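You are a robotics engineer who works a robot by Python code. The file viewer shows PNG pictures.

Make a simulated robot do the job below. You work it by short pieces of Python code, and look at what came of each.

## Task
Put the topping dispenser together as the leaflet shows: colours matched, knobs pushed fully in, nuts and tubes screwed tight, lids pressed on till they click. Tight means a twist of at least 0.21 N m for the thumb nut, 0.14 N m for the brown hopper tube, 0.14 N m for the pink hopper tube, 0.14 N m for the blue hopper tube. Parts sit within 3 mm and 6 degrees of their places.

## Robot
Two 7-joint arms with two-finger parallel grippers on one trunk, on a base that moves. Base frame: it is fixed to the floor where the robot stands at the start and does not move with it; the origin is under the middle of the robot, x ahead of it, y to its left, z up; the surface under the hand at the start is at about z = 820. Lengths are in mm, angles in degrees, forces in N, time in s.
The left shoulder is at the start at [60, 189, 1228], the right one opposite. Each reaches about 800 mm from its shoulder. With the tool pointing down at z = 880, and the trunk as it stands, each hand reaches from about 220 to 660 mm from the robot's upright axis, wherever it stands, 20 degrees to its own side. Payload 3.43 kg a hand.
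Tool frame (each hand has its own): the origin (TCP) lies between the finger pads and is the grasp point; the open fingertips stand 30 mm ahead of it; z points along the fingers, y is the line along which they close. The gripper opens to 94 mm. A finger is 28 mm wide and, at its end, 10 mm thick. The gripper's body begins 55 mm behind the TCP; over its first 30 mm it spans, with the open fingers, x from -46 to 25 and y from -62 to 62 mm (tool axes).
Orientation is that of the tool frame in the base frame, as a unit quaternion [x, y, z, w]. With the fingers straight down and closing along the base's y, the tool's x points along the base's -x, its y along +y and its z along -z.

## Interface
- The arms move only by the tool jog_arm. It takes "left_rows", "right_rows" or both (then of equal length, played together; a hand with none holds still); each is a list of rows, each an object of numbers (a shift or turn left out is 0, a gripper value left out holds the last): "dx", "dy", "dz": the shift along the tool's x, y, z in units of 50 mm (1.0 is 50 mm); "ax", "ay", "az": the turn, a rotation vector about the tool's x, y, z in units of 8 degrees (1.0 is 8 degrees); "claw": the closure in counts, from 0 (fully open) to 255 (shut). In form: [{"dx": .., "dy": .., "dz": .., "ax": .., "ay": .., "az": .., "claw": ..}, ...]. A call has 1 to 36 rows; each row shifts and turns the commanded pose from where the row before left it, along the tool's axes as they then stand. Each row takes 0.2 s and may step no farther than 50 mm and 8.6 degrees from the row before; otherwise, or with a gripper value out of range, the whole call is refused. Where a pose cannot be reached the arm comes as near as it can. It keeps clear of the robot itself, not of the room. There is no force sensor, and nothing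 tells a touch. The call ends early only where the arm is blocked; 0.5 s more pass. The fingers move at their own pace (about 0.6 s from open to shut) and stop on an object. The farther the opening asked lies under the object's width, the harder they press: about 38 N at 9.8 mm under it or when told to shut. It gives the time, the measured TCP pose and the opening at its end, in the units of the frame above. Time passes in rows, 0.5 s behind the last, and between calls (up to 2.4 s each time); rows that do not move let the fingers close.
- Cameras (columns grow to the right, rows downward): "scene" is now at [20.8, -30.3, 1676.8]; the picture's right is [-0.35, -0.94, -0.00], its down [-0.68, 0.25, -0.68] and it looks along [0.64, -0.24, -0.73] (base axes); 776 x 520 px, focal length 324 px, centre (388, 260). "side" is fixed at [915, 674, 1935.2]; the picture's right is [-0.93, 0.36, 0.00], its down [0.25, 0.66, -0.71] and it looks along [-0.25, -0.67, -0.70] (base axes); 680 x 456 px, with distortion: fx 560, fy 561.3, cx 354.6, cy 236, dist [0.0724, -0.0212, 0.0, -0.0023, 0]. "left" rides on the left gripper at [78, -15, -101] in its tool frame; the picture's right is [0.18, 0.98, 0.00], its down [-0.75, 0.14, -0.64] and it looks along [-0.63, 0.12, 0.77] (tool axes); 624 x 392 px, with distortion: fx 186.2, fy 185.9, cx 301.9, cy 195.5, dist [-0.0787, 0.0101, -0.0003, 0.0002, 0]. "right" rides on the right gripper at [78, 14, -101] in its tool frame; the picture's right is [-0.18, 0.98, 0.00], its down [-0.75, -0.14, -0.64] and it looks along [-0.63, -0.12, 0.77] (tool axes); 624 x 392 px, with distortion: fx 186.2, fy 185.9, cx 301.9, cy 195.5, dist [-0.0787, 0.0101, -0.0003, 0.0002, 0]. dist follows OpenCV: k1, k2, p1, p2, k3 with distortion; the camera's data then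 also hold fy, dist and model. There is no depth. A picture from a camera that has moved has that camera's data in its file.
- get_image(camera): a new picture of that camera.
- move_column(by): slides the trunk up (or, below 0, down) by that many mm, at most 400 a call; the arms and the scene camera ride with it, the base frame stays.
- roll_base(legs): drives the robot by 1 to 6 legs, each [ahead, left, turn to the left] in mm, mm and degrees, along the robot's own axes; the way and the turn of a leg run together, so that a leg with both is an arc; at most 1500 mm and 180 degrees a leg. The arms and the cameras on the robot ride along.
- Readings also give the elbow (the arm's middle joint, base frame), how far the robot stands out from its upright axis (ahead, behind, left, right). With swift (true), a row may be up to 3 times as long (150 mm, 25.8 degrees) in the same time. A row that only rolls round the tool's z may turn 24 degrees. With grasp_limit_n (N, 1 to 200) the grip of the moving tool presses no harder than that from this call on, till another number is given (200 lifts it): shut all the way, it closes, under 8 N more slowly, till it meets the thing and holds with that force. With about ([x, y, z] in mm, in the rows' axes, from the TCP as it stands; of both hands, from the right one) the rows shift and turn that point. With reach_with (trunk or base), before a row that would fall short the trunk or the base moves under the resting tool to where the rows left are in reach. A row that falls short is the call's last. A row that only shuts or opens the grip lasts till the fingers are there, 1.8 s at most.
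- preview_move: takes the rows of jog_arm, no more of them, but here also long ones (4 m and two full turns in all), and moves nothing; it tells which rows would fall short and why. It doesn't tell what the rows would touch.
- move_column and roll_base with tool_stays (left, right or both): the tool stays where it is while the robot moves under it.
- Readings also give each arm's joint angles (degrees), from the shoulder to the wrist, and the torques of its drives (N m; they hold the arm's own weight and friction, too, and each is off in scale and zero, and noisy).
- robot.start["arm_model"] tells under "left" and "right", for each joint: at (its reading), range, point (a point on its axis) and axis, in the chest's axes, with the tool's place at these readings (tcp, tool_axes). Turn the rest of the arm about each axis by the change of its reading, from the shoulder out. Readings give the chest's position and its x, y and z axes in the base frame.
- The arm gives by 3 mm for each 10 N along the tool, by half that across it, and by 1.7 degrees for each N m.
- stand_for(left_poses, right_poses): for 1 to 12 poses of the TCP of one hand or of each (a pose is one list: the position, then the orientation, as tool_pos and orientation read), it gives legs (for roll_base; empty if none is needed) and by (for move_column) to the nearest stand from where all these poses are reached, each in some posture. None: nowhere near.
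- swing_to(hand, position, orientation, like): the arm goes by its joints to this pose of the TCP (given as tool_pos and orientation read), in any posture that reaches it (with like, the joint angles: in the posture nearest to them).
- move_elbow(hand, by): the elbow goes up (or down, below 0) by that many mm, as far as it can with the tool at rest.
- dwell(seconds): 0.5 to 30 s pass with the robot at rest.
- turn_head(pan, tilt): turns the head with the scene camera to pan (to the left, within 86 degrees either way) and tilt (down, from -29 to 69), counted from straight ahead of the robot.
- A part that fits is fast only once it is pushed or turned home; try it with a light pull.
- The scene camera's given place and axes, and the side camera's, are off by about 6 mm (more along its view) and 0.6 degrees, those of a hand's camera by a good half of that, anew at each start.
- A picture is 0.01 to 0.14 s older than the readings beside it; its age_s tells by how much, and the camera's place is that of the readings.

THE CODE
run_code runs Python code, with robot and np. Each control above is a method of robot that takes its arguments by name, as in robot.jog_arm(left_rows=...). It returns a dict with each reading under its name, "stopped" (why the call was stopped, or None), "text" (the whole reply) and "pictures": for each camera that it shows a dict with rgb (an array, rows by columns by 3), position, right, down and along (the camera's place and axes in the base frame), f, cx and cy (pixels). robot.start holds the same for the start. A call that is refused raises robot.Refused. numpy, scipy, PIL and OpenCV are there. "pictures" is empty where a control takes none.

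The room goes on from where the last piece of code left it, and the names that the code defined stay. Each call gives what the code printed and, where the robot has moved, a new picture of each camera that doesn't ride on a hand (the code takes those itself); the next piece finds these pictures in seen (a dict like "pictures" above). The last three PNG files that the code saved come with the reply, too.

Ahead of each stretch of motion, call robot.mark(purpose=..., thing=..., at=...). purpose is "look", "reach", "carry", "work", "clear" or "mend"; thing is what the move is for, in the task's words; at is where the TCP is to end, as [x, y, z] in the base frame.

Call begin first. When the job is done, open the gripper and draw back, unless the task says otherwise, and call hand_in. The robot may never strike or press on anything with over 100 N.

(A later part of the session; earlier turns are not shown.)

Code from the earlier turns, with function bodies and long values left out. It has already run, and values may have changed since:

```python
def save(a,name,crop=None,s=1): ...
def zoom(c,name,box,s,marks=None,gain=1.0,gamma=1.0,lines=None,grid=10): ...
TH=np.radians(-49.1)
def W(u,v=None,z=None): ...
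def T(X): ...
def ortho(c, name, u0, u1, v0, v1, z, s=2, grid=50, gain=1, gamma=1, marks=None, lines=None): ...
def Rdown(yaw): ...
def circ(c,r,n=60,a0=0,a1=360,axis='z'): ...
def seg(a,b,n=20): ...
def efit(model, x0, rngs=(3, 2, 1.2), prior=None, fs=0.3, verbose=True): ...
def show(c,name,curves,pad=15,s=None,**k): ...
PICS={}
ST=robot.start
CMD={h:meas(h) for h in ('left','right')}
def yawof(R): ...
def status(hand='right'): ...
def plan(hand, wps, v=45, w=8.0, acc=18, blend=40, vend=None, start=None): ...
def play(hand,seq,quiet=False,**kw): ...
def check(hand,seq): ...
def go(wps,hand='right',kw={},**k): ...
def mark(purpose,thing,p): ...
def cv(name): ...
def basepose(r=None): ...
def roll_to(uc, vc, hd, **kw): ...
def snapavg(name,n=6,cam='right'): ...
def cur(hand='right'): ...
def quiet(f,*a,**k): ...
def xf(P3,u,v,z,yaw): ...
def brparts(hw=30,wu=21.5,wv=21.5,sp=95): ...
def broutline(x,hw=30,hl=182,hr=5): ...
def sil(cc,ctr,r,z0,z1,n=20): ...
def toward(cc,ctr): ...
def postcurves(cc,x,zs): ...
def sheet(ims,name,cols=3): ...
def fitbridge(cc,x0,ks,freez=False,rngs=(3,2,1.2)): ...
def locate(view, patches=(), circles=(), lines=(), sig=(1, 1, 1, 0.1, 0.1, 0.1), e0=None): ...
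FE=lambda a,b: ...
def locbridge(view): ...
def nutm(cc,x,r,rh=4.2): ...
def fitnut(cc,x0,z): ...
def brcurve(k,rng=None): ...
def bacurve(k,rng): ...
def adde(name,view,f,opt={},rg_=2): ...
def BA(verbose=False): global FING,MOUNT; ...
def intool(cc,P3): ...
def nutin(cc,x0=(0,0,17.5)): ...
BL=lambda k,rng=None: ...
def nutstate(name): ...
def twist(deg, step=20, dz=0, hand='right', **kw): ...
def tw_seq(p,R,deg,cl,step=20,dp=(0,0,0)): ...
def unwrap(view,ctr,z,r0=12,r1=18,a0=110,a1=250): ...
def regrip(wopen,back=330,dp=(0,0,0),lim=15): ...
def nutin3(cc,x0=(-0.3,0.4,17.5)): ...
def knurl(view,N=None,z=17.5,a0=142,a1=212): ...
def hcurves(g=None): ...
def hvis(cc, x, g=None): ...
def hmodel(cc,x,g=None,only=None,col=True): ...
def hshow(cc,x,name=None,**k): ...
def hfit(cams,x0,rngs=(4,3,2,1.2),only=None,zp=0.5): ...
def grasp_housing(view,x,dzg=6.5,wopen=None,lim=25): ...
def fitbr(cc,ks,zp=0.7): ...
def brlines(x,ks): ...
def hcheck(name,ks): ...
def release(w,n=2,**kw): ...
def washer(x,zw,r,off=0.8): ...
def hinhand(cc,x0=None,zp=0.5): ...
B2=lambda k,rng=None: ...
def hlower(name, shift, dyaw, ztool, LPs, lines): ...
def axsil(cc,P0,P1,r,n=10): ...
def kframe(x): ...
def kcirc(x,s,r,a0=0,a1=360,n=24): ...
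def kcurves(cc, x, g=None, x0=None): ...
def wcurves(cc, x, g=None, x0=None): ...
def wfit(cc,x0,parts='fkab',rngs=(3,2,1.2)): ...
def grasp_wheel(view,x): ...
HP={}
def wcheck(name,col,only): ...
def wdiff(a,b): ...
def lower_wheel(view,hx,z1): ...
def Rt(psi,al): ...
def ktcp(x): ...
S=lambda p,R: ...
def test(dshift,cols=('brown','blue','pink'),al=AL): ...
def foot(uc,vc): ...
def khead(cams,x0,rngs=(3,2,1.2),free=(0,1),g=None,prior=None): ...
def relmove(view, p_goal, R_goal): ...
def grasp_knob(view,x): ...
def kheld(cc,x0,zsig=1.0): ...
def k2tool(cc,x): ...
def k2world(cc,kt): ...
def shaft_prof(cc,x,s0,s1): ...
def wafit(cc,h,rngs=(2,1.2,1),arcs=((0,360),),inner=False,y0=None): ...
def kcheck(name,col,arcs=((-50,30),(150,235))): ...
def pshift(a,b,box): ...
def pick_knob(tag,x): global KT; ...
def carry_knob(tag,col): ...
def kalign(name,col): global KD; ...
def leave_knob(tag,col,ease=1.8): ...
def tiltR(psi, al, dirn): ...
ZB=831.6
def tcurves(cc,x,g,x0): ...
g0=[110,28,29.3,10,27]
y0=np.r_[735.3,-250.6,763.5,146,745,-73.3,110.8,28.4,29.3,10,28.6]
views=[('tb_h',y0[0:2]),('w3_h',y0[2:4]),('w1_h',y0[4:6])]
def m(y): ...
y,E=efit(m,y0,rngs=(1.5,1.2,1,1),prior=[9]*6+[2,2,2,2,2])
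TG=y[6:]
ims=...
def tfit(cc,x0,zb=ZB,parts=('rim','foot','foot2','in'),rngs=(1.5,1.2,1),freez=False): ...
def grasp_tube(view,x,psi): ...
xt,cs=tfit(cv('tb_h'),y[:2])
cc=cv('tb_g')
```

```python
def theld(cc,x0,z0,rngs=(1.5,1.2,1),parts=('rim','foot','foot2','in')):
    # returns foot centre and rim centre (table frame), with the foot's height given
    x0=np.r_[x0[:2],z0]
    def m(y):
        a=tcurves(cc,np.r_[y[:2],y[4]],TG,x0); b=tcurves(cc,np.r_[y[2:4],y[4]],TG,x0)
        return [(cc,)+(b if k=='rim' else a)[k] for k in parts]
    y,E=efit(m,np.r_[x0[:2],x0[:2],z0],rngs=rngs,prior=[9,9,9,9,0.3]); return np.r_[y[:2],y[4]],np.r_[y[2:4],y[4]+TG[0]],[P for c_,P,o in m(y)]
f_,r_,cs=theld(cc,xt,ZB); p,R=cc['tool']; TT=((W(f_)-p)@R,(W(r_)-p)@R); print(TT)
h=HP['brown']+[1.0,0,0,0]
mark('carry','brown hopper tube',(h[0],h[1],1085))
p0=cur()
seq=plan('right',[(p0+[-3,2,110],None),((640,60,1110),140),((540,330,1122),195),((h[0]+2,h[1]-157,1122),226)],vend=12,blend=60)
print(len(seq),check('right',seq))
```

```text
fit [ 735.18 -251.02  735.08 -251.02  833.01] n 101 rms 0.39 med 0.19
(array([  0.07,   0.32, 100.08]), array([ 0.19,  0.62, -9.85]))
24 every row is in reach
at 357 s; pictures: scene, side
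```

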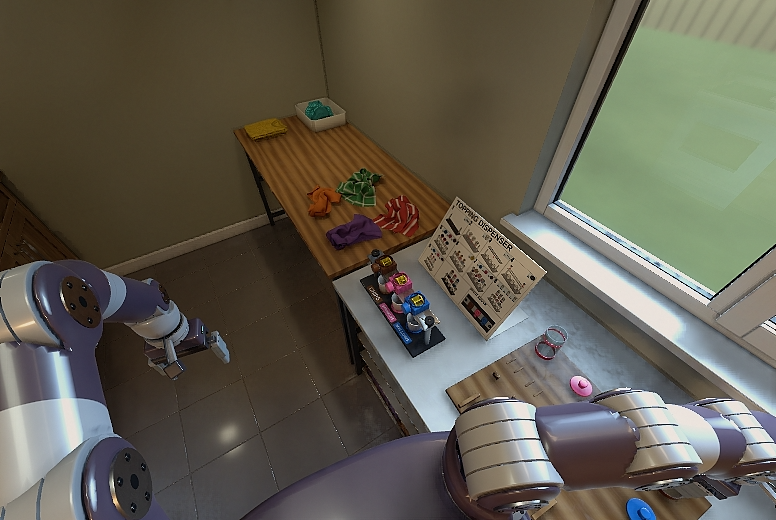

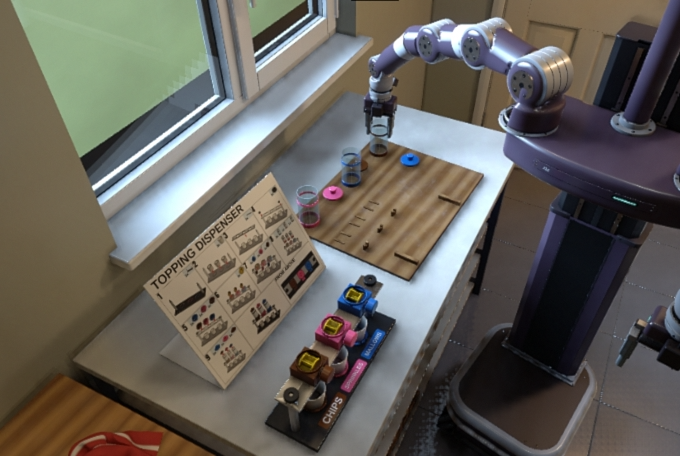

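```python
play('right',seq)
snapavg('tb_c',4); cc=cv('tb_c'); eb=CMD['right'][0]-cc['tool'][0]; ey=yawof(CMD['right'][1])-yawof(cc['tool'][1]); print(T(cc['tool'][0]),T(eb),ey)
pb,hb=basepose(); pb=T(pb); print(pb,hb-np.degrees(TH))
if abs(ST['right_gripper_width']-58.8)<1.5:
    pt=T(cc['tool'][0])
    roll_to(pb[0]+h[0]-pt[0],pb[1]+h[1]-pt[1],hb-np.degrees(TH))
    snapavg('tb_1',10); cc=cv('tb_1'); p,R=cc['tool']; CMD['right']=(p+eb,Rdown(yawof(R)+ey)); print(T(p),yawof(R))
    f_=intool(cc,TT[0]); o=hcurves()
    show(cc,'a.png',[xf(o[k],*h) for k in ['tF','tK','tR','tL','bK','bL','vKL','col']]+[circ(f_,29.4)],pad=15,gamma=0.7); save(cc,'b.png',s=2)
```

```text
t 362.4 right tcp [ 461.98  467.19 1121.6 ] yaw -133.88 err [ 0.42 -1.34 -0.4 ] roterr [-0.01  0.16  0.12] w 58.7 stop None
   q [13.2, 51.2, 17.6, 58.0, 0.2, 53.1, -159.3] tau [-0.56, -16.4, -10.27, -5.15, 0.02, -0.13, 0.11]
[ 462.05  466.61 1122.12] [-0.49  1.91 -0.12] -0.08245872592252113
[ 58.83 -43.42   0.  ] 79.9
leg [156.01  30.32   0.  ] base [ 57.85 117.65   0.  ] 80.2 None
t 364.5 right tcp [ 456.94  626.48 1121.6 ] yaw -133.88 err [-0.95 -5.22 -0.4 ] roterr [-0.09  0.24 -0.18] w 58.7 stop None
   q [13.2, 51.1, 17.6, 58.2, 0.2, 53.1, -159.3] tau [-0.1, -16.34, -10.17, -5.08, -0.03, -0.16, 0.04]
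[ 456.52  625.68 1122.03] -133.82660814987838
at 365 s; pictures: scene, side, a.png, b.png
```

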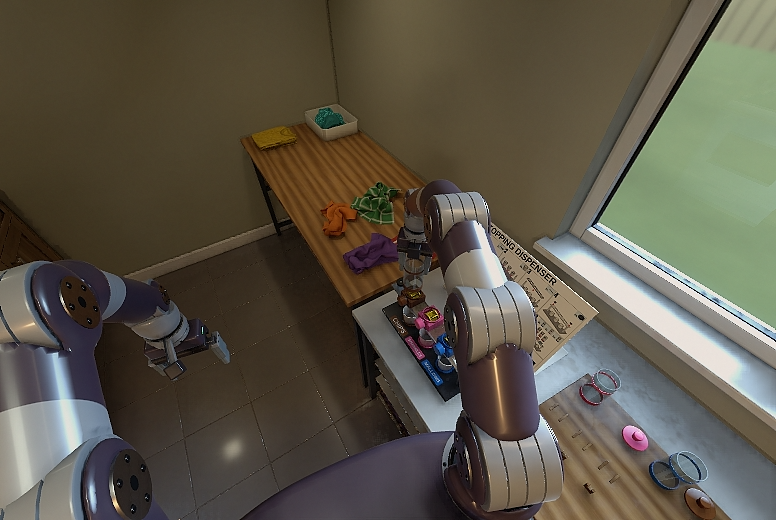

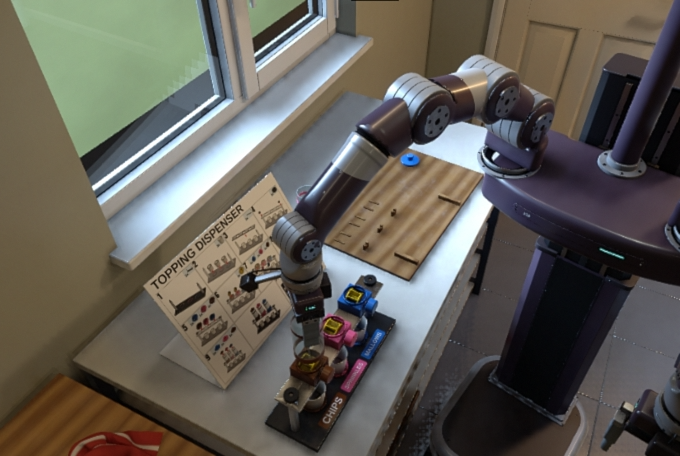

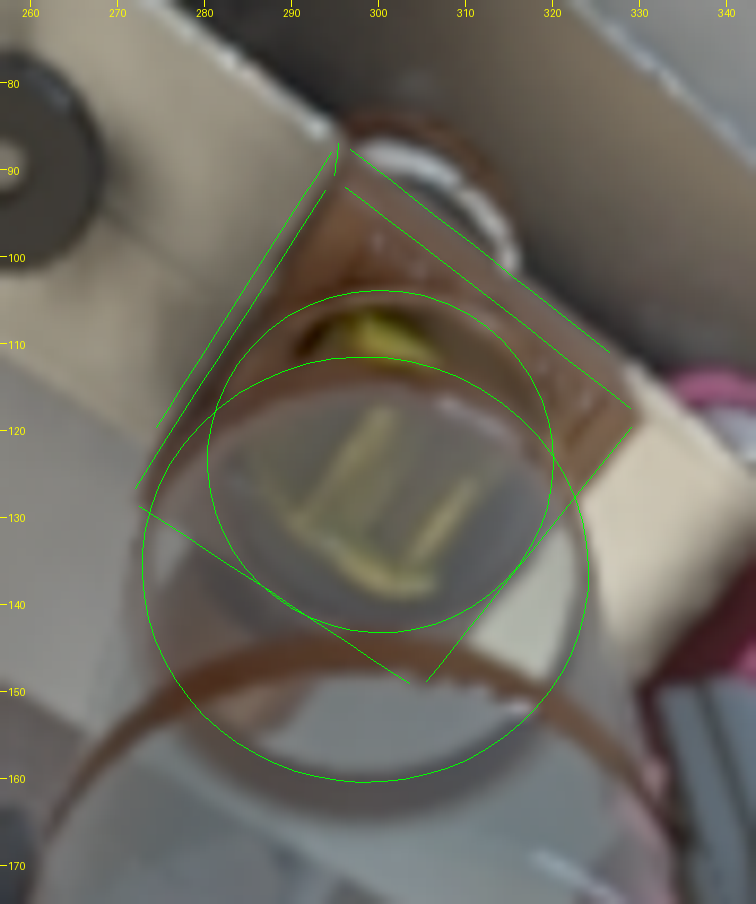

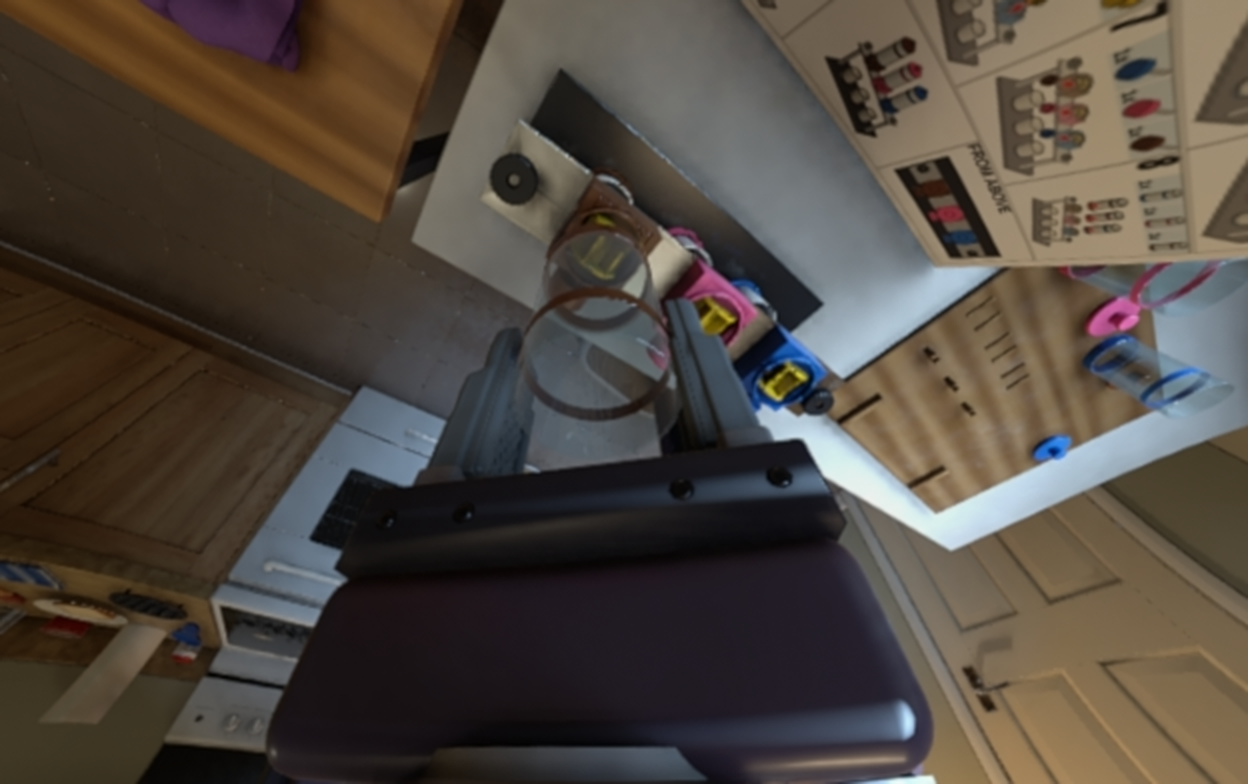

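```python
def hfit2(cc,x0,rngs=(2,1.5,1),zp=0.05,full=True):
    # seen from the back-left corner, with a tube above it
    o=hcurves(); x0=np.array(x0,float); a=27.9
    parts=[o['bL'],o['bK'],seg((a,-26,0),(a,-12,0),6),seg((a,12,0),(a,26,0),6),seg((26,-a,0),(8,-a,0),8),seg((26,a,0),(12,a,0),6)]
    if full: parts+=[seg((a,-10,0),(a,10,0),6),seg((-26,a,0),(8,a,0),8)]
    x,E=efit(lambda x:[(cc,xf(P,*x),{}) for P in parts],x0,rngs=rngs,prior=[20,20,zp,1.5]); return x,[xf(P,*x) for P in parts]
hx,cs=hfit2(cc,h); f_=intool(cc,TT[0]); print(hx,f_,intool(cc,TT[1]))
def nutfit(cc,x0):
    y,E=efit(lambda y:[(cc,circ((y[0],y[1],965.0),y[2],40),{})],x0,rngs=(2,1.2,1)); return y
nutfit(cc,[459,693.5,17])
f2,r2,cs2=theld(cc,f_,f_[2],parts=('rim','foot2','in'))
show(cc,'a.png',cs+cs2+[xf(hcurves()['col'],*hx)],pad=10,gamma=0.7,s=6)
```

```text
fit [459.66 624.2  979.01   0.69] n 55 rms 0.54 med 0.33
[459.66 624.2  979.01   0.69] [ 456.38  625.51 1021.95] [ 457.14  625.38 1131.88]
fit [458.95 692.82  15.3 ] n 40 rms 0.26 med 0.20
fit [ 456.21  625.47  457.71  625.85 1023.19] n 50 rms 0.47 med 0.31
at 365 s; pictures: a.png
```

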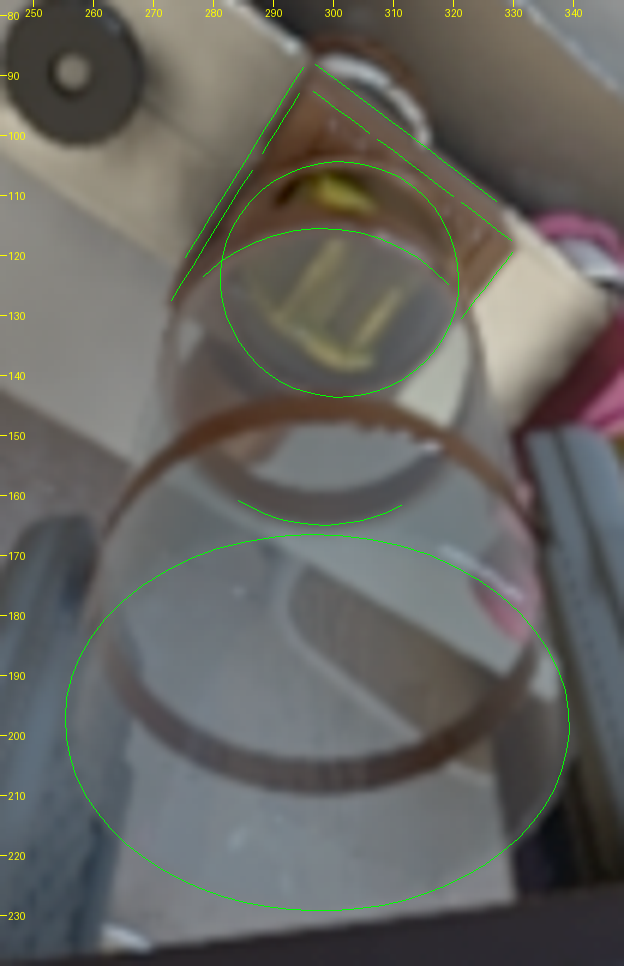

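```python
p0=cur(); go([(p0+[3.0,-1.0,-14],None),(p0+[3.1,-1.0,-29],None)],v=10,acc=7,blend=5,vend=4)
snapavg('tb_2',10); cc=cv('tb_2')
hx,cs=hfit2(cc,hx,full=False); f_=intool(cc,TT[0]); print(hx,f_,intool(cc,TT[1])); nutfit(cc,[459,693.5,15.3])
f2,r2,cs2=theld(cc,f_,f_[2],parts=('foot2','in'))
show(cc,'a.png',cs+cs2+[xf(hcurves()['col'],*hx)],pad=10,gamma=0.7,s=8)
```

```text
t 366.0 right tcp [ 460.79  624.2  1092.3 ] yaw -133.88 err [ 1.66 -2.39 -0.62] roterr [-0.09  0.24  0.03] w 58.7 stop None
   q [13.6, 54.4, 18.4, 56.8, 0.2, 50.4, -159.7] tau [-0.25, -16.53, -10.48, -5.19, -0.05, -0.09, 0.07]
fit [461.3  624.34 979.01   0.74] n 43 rms 0.53 med 0.32
[461.3  624.34 979.01   0.74] [460.51 623.55 992.58] [ 461.11  623.54 1102.51]
fit [459.98 693.09  15.43] n 40 rms 0.36 med 0.25
fit [461.13 623.66 460.51 623.55 994.91] n 31 rms 0.51 med 0.21
at 366 s; pictures: scene, side, a.png
```

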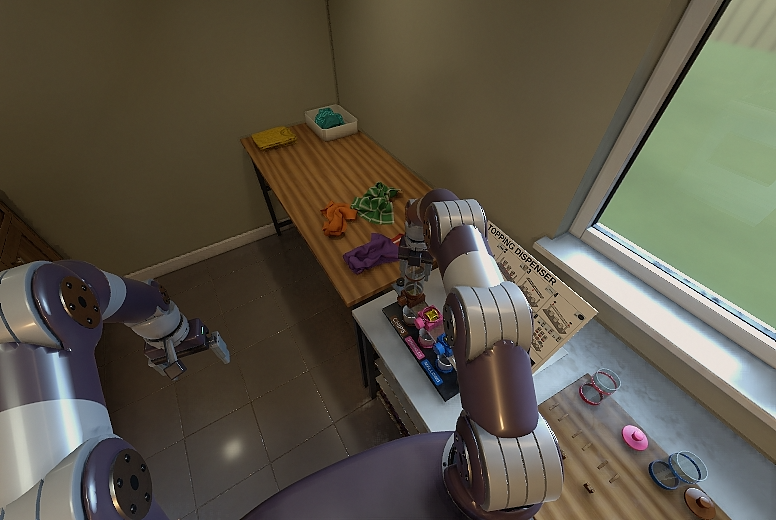

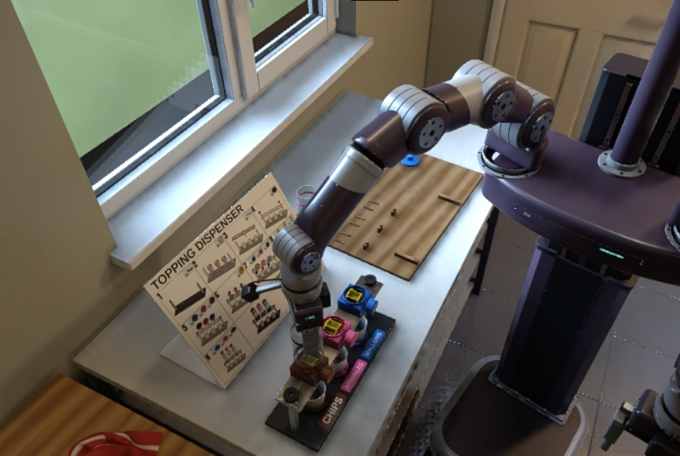

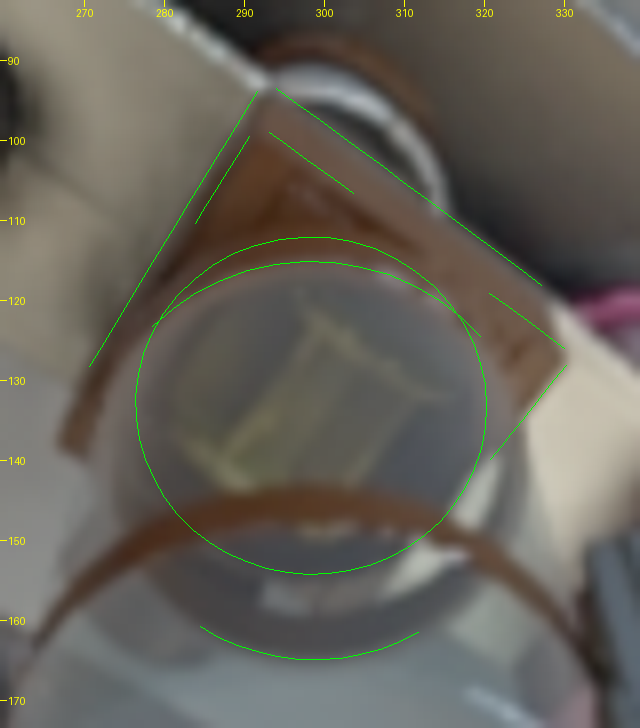

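```python
def sq(x): return xf([(27.9,27.9,0),(27.9,-27.9,0),(-27.9,-27.9,0),(-27.9,27.9,0),(27.9,27.9,0)],*x[:4])
ims=[]
for v,hh in [('tb_1',[459.6,624.8,979,0]),('tb_2',[460.6,625.1,979,0])]:
    ims.append(ortho(cv(v),None,415,505,580,670,979,s=8,grid=10,gain=2.0,gamma=0.8,marks=list(sq(hh)[:4])+list(xf([(27.9,0,0),(0,27.9,0),(0,-27.9,0),(-27.9,0,0)],*hh))))
sheet(ims,'a.png')
```

```text
at 366 s; pictures: a.png
```

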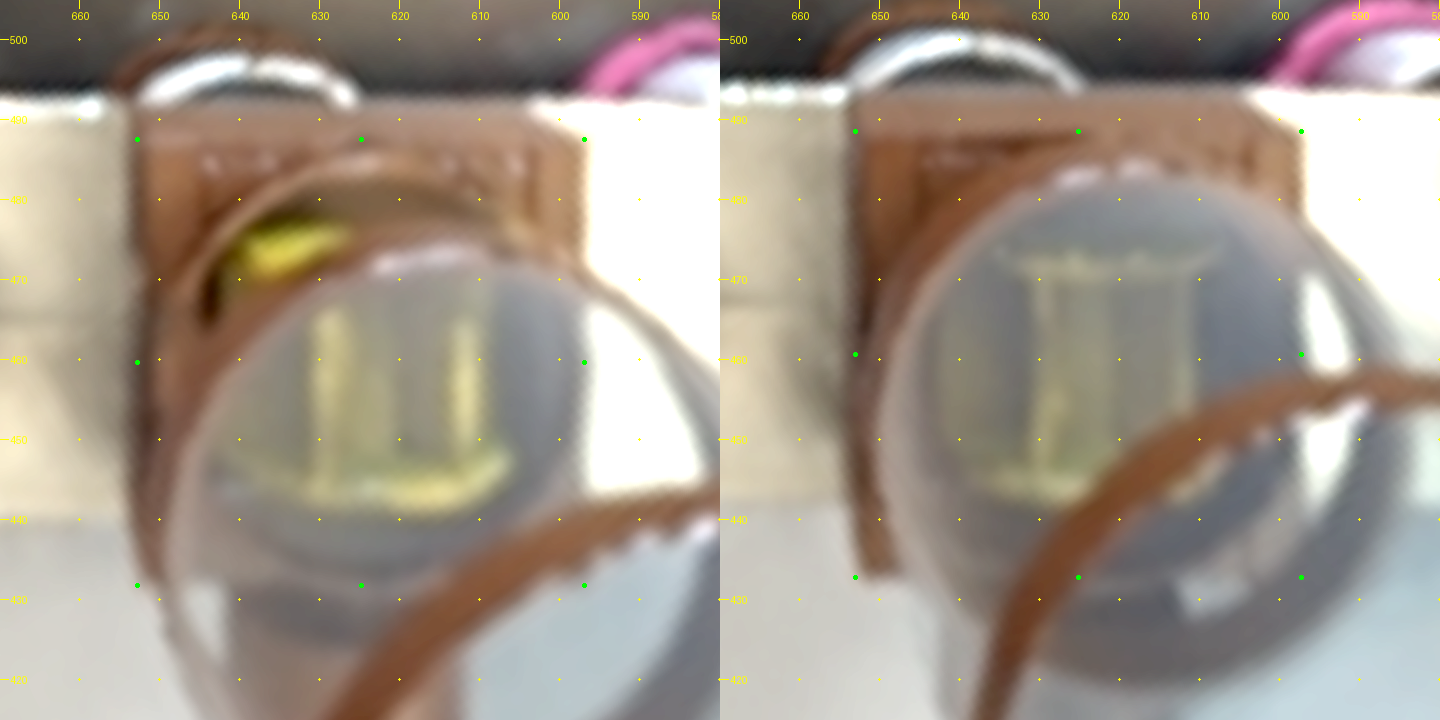

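```python
def tstate(name,ref=None,n=6):
    snapavg(name,n); cc=cv(name); f_=intool(cc,TT[0])
    s='%s foot %s J7 %.1f tau2 %.2f tau3 %.2f tau7 %.2f'%(name,f_,ST['right_joint angles'][6],ST['right_joint torques'][1],ST['right_joint torques'][2],ST['right_joint torques'][6])
    if ref: s+=' band shift %s'%(pshift(ref,name,(282,140,312,153)),)
    print(s); return cc
p0=cur(); go([(p0+[0.1,1.3,-4],None),(p0+[0.1,1.3,-9.5],None)],v=3,acc=3,blend=1.5,vend=1.5)
cc=tstate('tb_3','tb_2'); nutfit(cc,[459,693.5,15.3])
sd=snapavg('tb_3s',6,'side'); print('housing',pshift('kl_dones','tb_3s',(288,366,316,388)))
sheet([zoom(cc,None,(255,85,345,175),7,gain=1.6,gamma=0.8),zoom(sd,None,(275,310,355,400),7,gamma=0.7)],'a.png')
```

```text
t 367.3 right tcp [ 459.54  625.81 1084.3 ] yaw -133.76 err [ 0.31 -2.08  0.88] roterr [0.   0.   0.14] w 58.7 stop None
   q [13.4, 55.8, 18.3, 55.9, 0.0, 50.0, -159.4] tau [-0.6, -14.53, -9.16, -4.63, -0.07, -0.48, 0.1]
tb_3 foot [459.41 625.22 984.46] J7 -159.4 tau2 -14.53 tau3 -9.16 tau7 0.10 band shift (array([-0.61,  0.2 ], dtype=float32), 0.604)
fit [459.21 693.08  15.39] n 40 rms 0.41 med 0.30
housing (array([0.71, 0.02], dtype=float32), 0.861)
at 367 s; pictures: scene, side, a.png
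```

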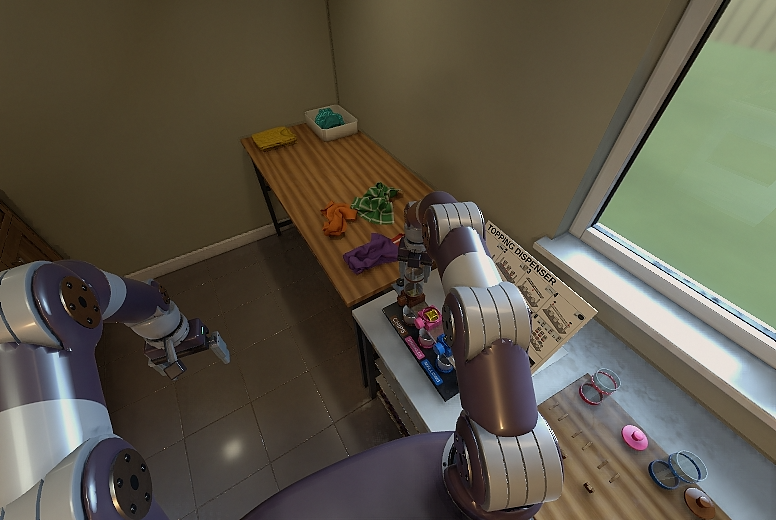

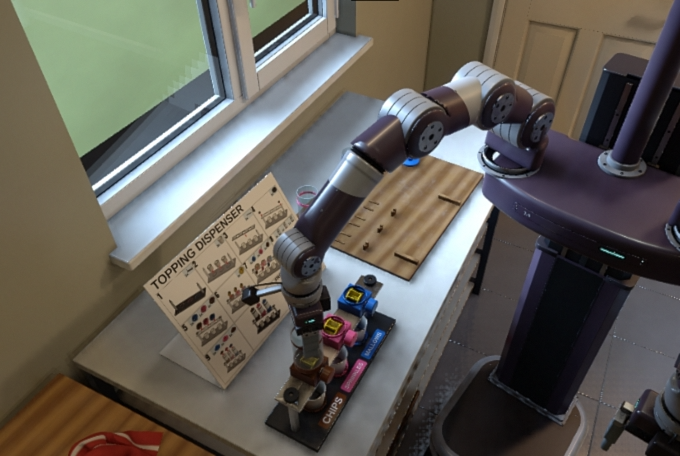

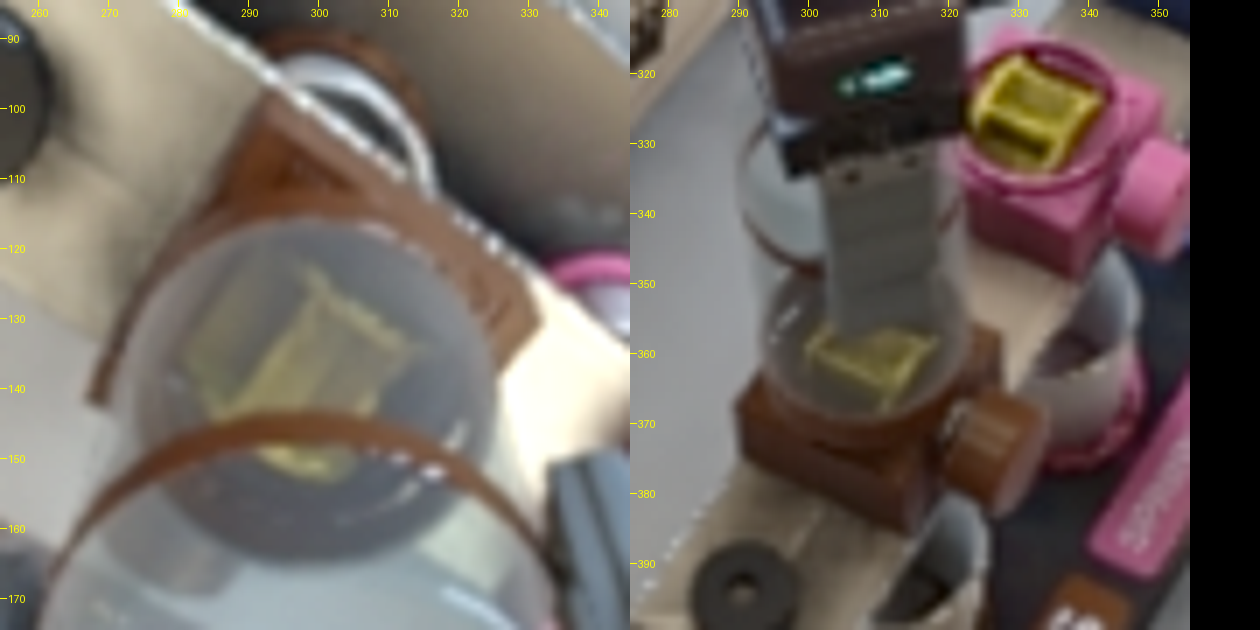

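```python
f_=intool(cc,TT[0]); hh=[f_[0],f_[1],979,0]
f2,r2,cs2=theld(cc,f_,f_[2],parts=('foot2','in')); print((W(f2)-cc['tool'][0])@cc['tool'][1])
for v in ['tb_g','tb_1','tb_2']:
    c2=cv(v); f3=intool(c2,TT[0]); f2,_,_=theld(c2,f3,f3[2],parts=('foot2','in')); print(v,(W(f2)-c2['tool'][0])@c2['tool'][1])
a=ortho(cc,None,415,505,580,670,979,s=8,grid=10,gain=1.6,gamma=0.8,marks=list(sq(hh)[:4])+list(xf([(27.9,0,0),(0,27.9,0),(0,-27.9,0),(-27.9,0,0)],*hh)))
sheet([a,zoom(PICS['kl_dones'],None,(280,340,340,400),10,gamma=0.7),zoom(sd,None,(280,340,340,400),10,gamma=0.7)],'a.png',2)
```

```text
fit [460.22 625.06 459.41 625.22 987.88] n 31 rms 0.67 med 0.19
[ 0.52  1.01 96.66]
fit [ 735.2  -251.17  735.18 -251.02  833.83] n 30 rms 0.22 med 0.11
tb_g [ 0.23  0.32 99.26]
fit [ 457.1   625.9   456.38  625.51 1025.34] n 31 rms 0.68 med 0.30
tb_1 [ 0.84  0.56 96.69]
fit [461.13 623.66 460.51 623.55 994.91] n 31 rms 0.51 med 0.21
tb_2 [ 0.57  0.69 97.75]
at 367 s; pictures: a.png
```

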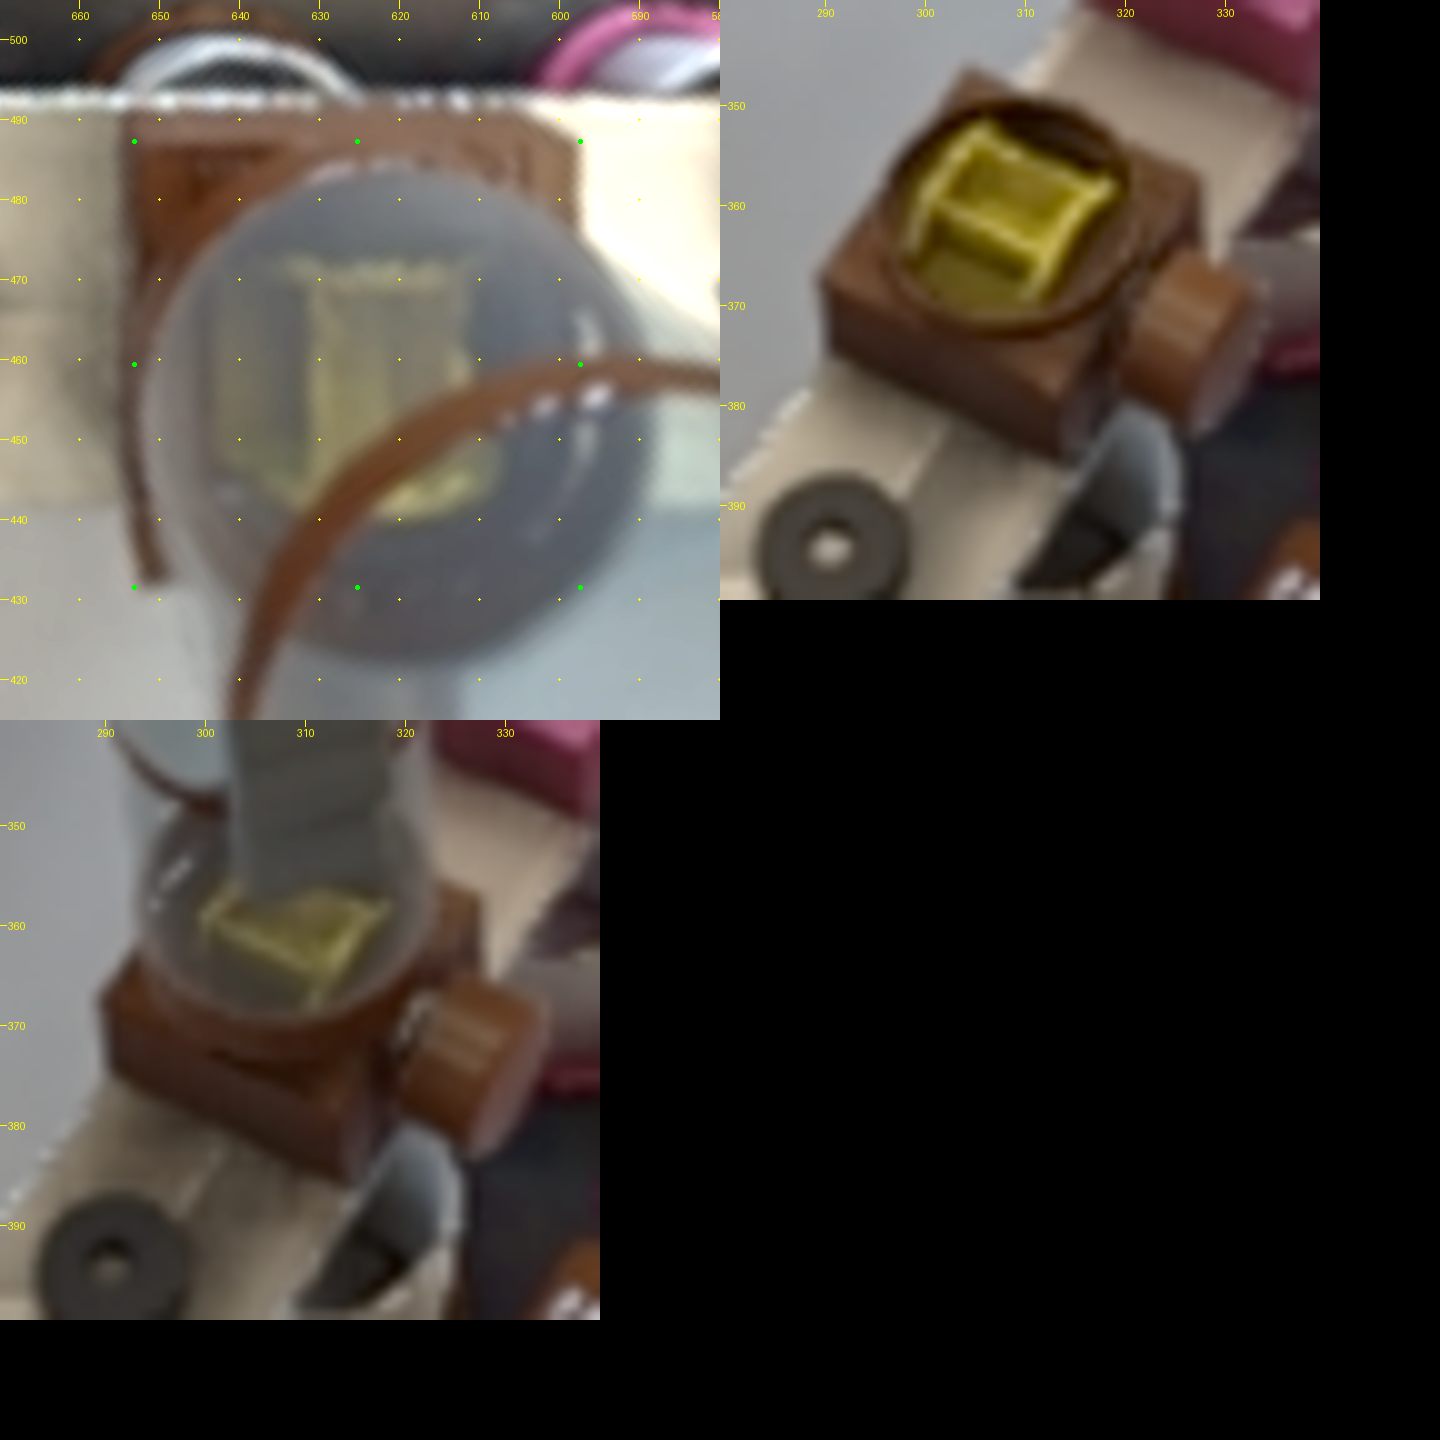

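```python
mark('work','brown hopper tube',(459.5,625.2,1079))
twist(90,step=15,dz=-0.6)
cc=tstate('tb_4'); nutfit(cc,[459,693.5,15.3])
sd=snapavg('tb_4s',6,'side')
f_=intool(cc,TT[0]); hh=[f_[0],f_[1],979,0]
a=ortho(cc,None,415,505,580,670,979,s=7,grid=10,gain=1.6,gamma=0.8,marks=list(sq(hh)[:4])+list(xf([(27.9,0,0),(0,27.9,0),(0,-27.9,0),(-27.9,0,0)],*hh)))
sheet([a,zoom(sd,None,(280,340,340,400),10,gamma=0.7)],'a.png',2)
```

```text
t 368.9 right tcp [ 459.18  625.86 1083.6 ] yaw 136.18 err [-0.04 -2.03  0.78] roterr [-0.45 -0.14  0.09] w 58.7 stop None
   q [13.3, 56.0, 18.2, 55.8, -0.2, 50.2, -69.2] tau [-0.31, -15.52, -9.21, -4.43, 0.15, -0.35, 0.07]
tb_4 foot [459.2  624.58 983.47] J7 -69.2 tau2 -15.52 tau3 -9.21 tau7 0.07
fit [457.72 693.14  14.58] n 25 rms 0.42 med 0.30
at 369 s; pictures: scene, side, a.png
```

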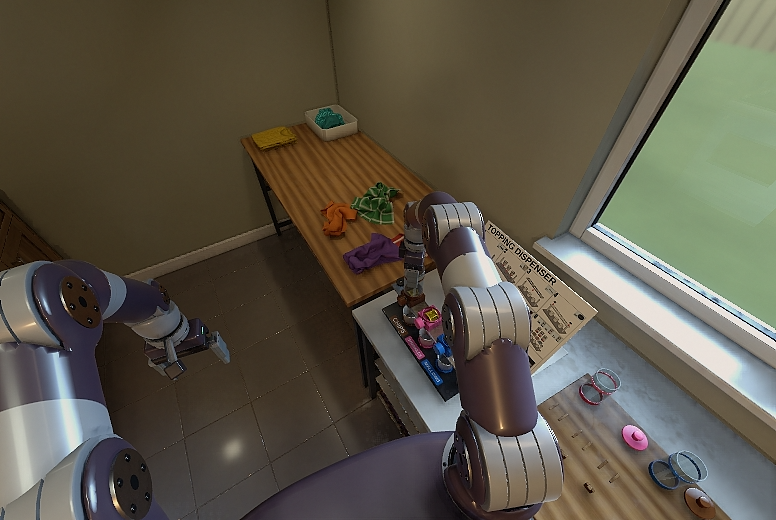

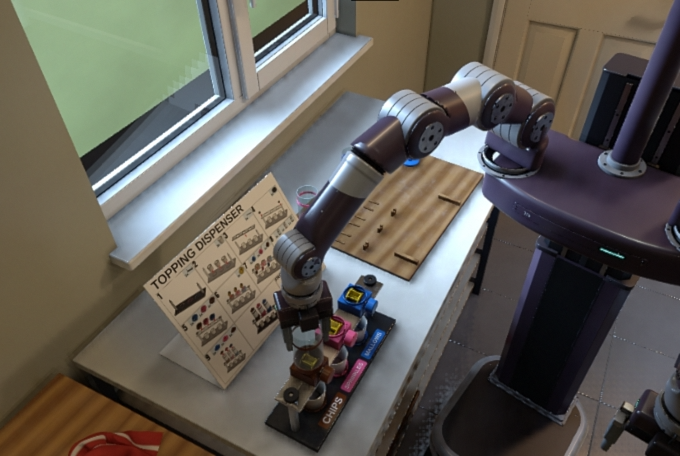

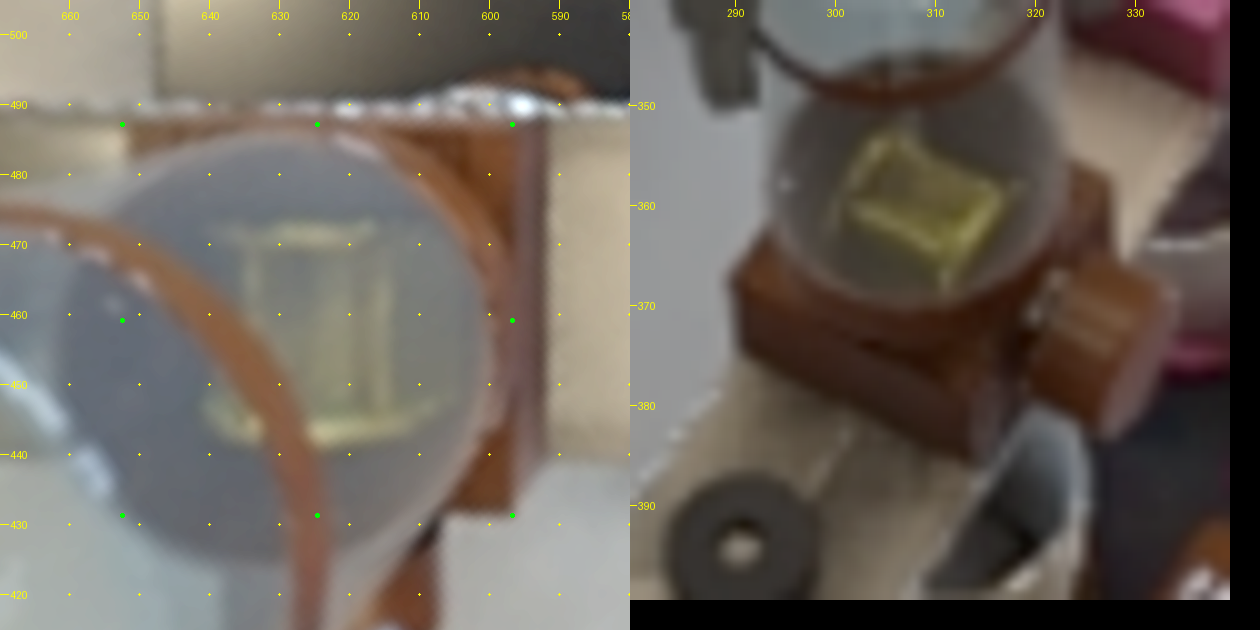

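```python
twist(120,step=20,dz=-1.1,quiet=True); cc=tstate('tb_5'); status()
if ST['right_joint torques'][6]<0.2:
    twist(112,step=16,dz=-1.0,quiet=True); cc=tstate('tb_6'); status()
sd=snapavg('tb_6s',6,'side')
f_=intool(cc,TT[0]); hh=[f_[0],f_[1],979,0]
a=ortho(cc,None,405,505,580,670,979,s=6,grid=10,gain=1.6,gamma=0.8,marks=list(sq(hh)[:4])+list(xf([(27.9,0,0),(0,27.9,0),(0,-27.9,0),(-27.9,0,0)],*hh)))
sheet([a,zoom(sd,None,(280,340,340,400),10,gamma=0.7)],'a.png',2)
```

```text
tb_5 foot [459.16 626.79 982.83] J7 51.1 tau2 -15.53 tau3 -9.27 tau7 0.04
t 370.5 right tcp [ 459.16  628.12 1082.7 ] yaw 16.11 err [-0.07  0.23  0.98] roterr [-0.41  0.01  0.02] w 58.7 stop None
   q [13.3, 56.3, 18.1, 55.5, -0.2, 50.4, 51.1] tau [-0.26, -15.53, -9.27, -4.53, 0.07, -0.37, 0.04]
tb_6 foot [459.84 626.37 980.79] J7 162.9 tau2 -15.13 tau3 -9.91 tau7 0.08
t 372.6 right tcp [ 459.05  627.69 1080.4 ] yaw -96.10 err [-0.18 -0.2  -0.32] roterr [-0.15 -0.06 -0.19] w 58.7 stop None
   q [13.4, 56.3, 18.2, 55.6, 0.1, 50.0, 162.9] tau [-0.28, -15.13, -9.91, -5.14, -0.05, -0.5, 0.08]
at 373 s; pictures: scene, side, a.png
```

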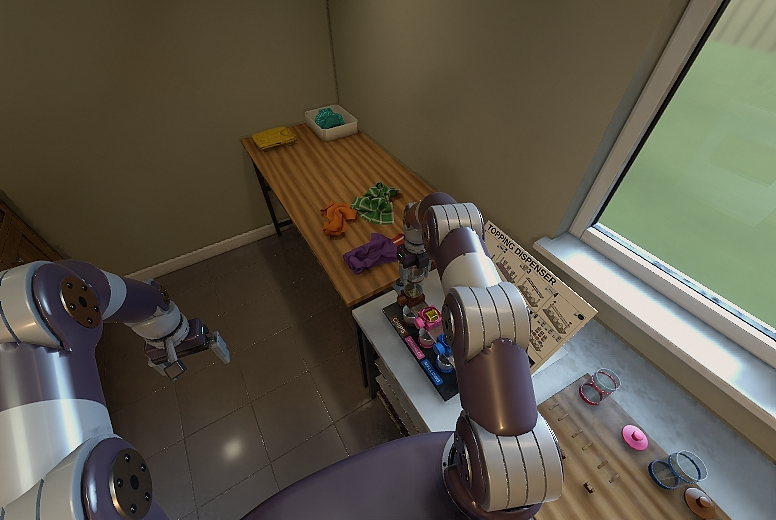

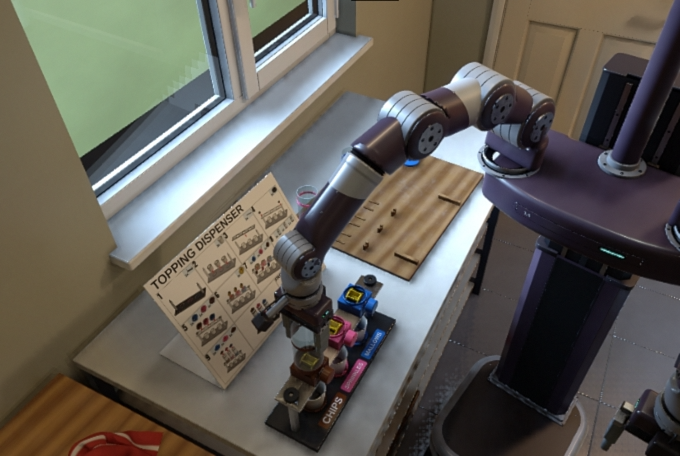

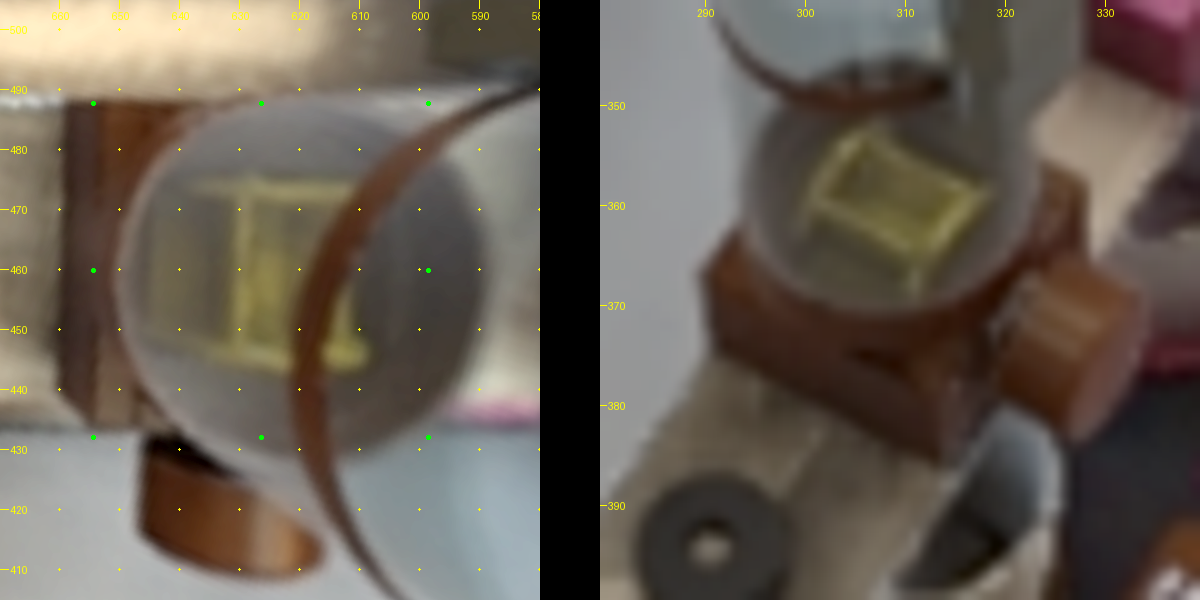

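```python
regrip(70,back=322,dp=(0,0,0.6),lim=10)
cc=tstate('tb_7')
twist(140,step=20,dz=-1.7,quiet=True); cc=tstate('tb_8'); status()
sd=snapavg('tb_8s',6,'side')
zoom(sd,'a.png',(280,340,340,400),10,gamma=0.7)
```

```text
t 377.5 right tcp [ 459.64  626.39 1080.2 ] yaw -133.65 err [ 0.41 -1.5  -1.12] roterr [-0.09  0.24  0.26] w 58.7 stop None
   q [13.5, 56.4, 18.2, 55.4, 0.3, 50.1, -159.9] tau [-0.47, -16.02, -10.32, -5.26, -0.09, -0.16, 0.11]
tb_7 foot [460.48 625.61 980.84] J7 -159.9 tau2 -16.02 tau3 -10.32 tau7 0.11
tb_8 foot [459.37 625.56 980.9 ] J7 -19.2 tau2 -15.45 tau3 -9.22 tau7 0.10
t 379.4 right tcp [ 459.69  625.68 1080.6 ] yaw 86.19 err [ 0.46 -2.21  0.98] roterr [-0.26 -0.02  0.1 ] w 58.7 stop None
   q [13.4, 56.7, 18.0, 55.3, -0.1, 50.3, -19.2] tau [-0.36, -15.45, -9.22, -4.5, 0.09, -0.35, 0.1]
at 379 s; pictures: scene, side, a.png
```

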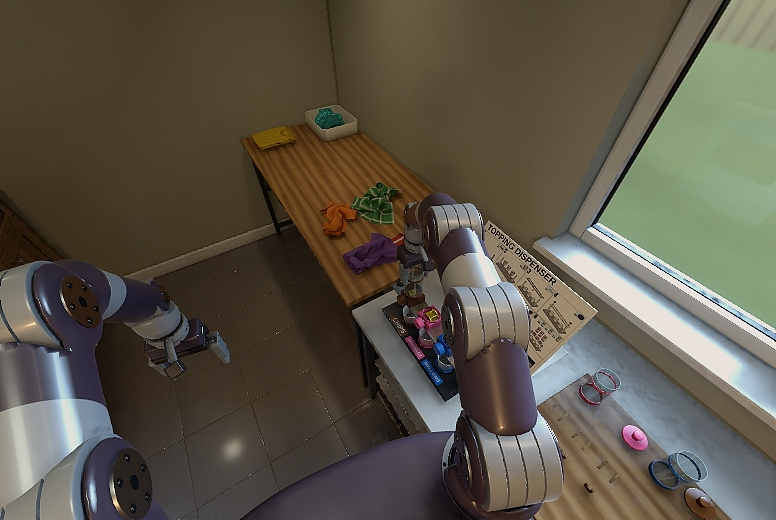

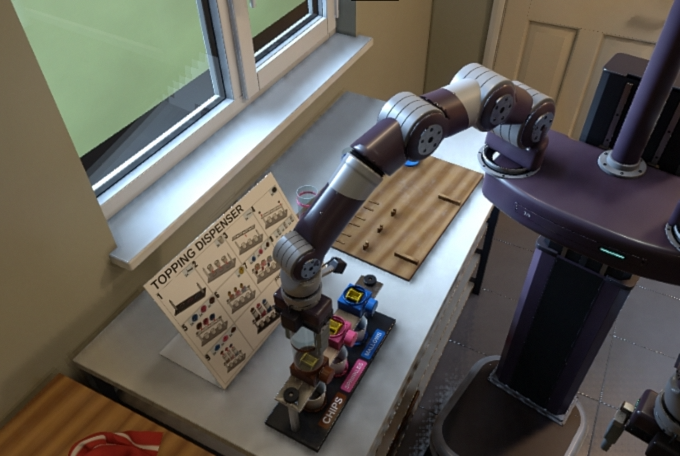

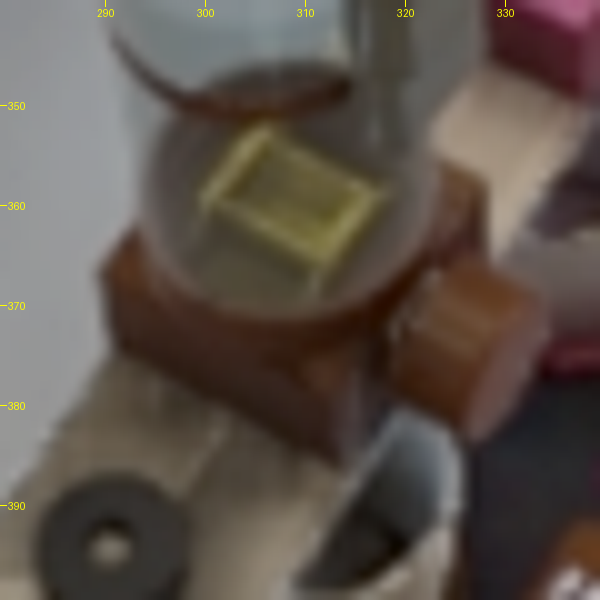

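```python
for i in range(3):
    twist(60,step=15,dz=-0.5,quiet=True); cc=tstate('tb_9%d'%i,n=3)
    if ST['right_joint torques'][6]>0.22: break
status()
sd=snapavg('tb_9s',6,'side')
zoom(sd,'a.png',(280,340,340,400),10,gamma=0.7)
```

```text
tb_90 foot [459.41 625.48 979.81] J7 40.8 tau2 -16.36 tau3 -11.20 tau7 0.05
tb_91 foot [460.45 625.02 978.37] J7 100.1 tau2 -16.98 tau3 -10.45 tau7 0.40
t 382.3 right tcp [ 459.83  625.69 1077.5 ] yaw -33.36 err [ 0.6  -2.2  -1.12] roterr [-0.34 -0.05  0.55] w 58.7 stop None
   q [13.4, 56.5, 18.3, 55.6, 0.0, 49.7, 100.1] tau [-0.3, -16.98, -10.45, -5.14, 0.16, -0.37, 0.4]
at 382 s; pictures: scene, side, a.png
```

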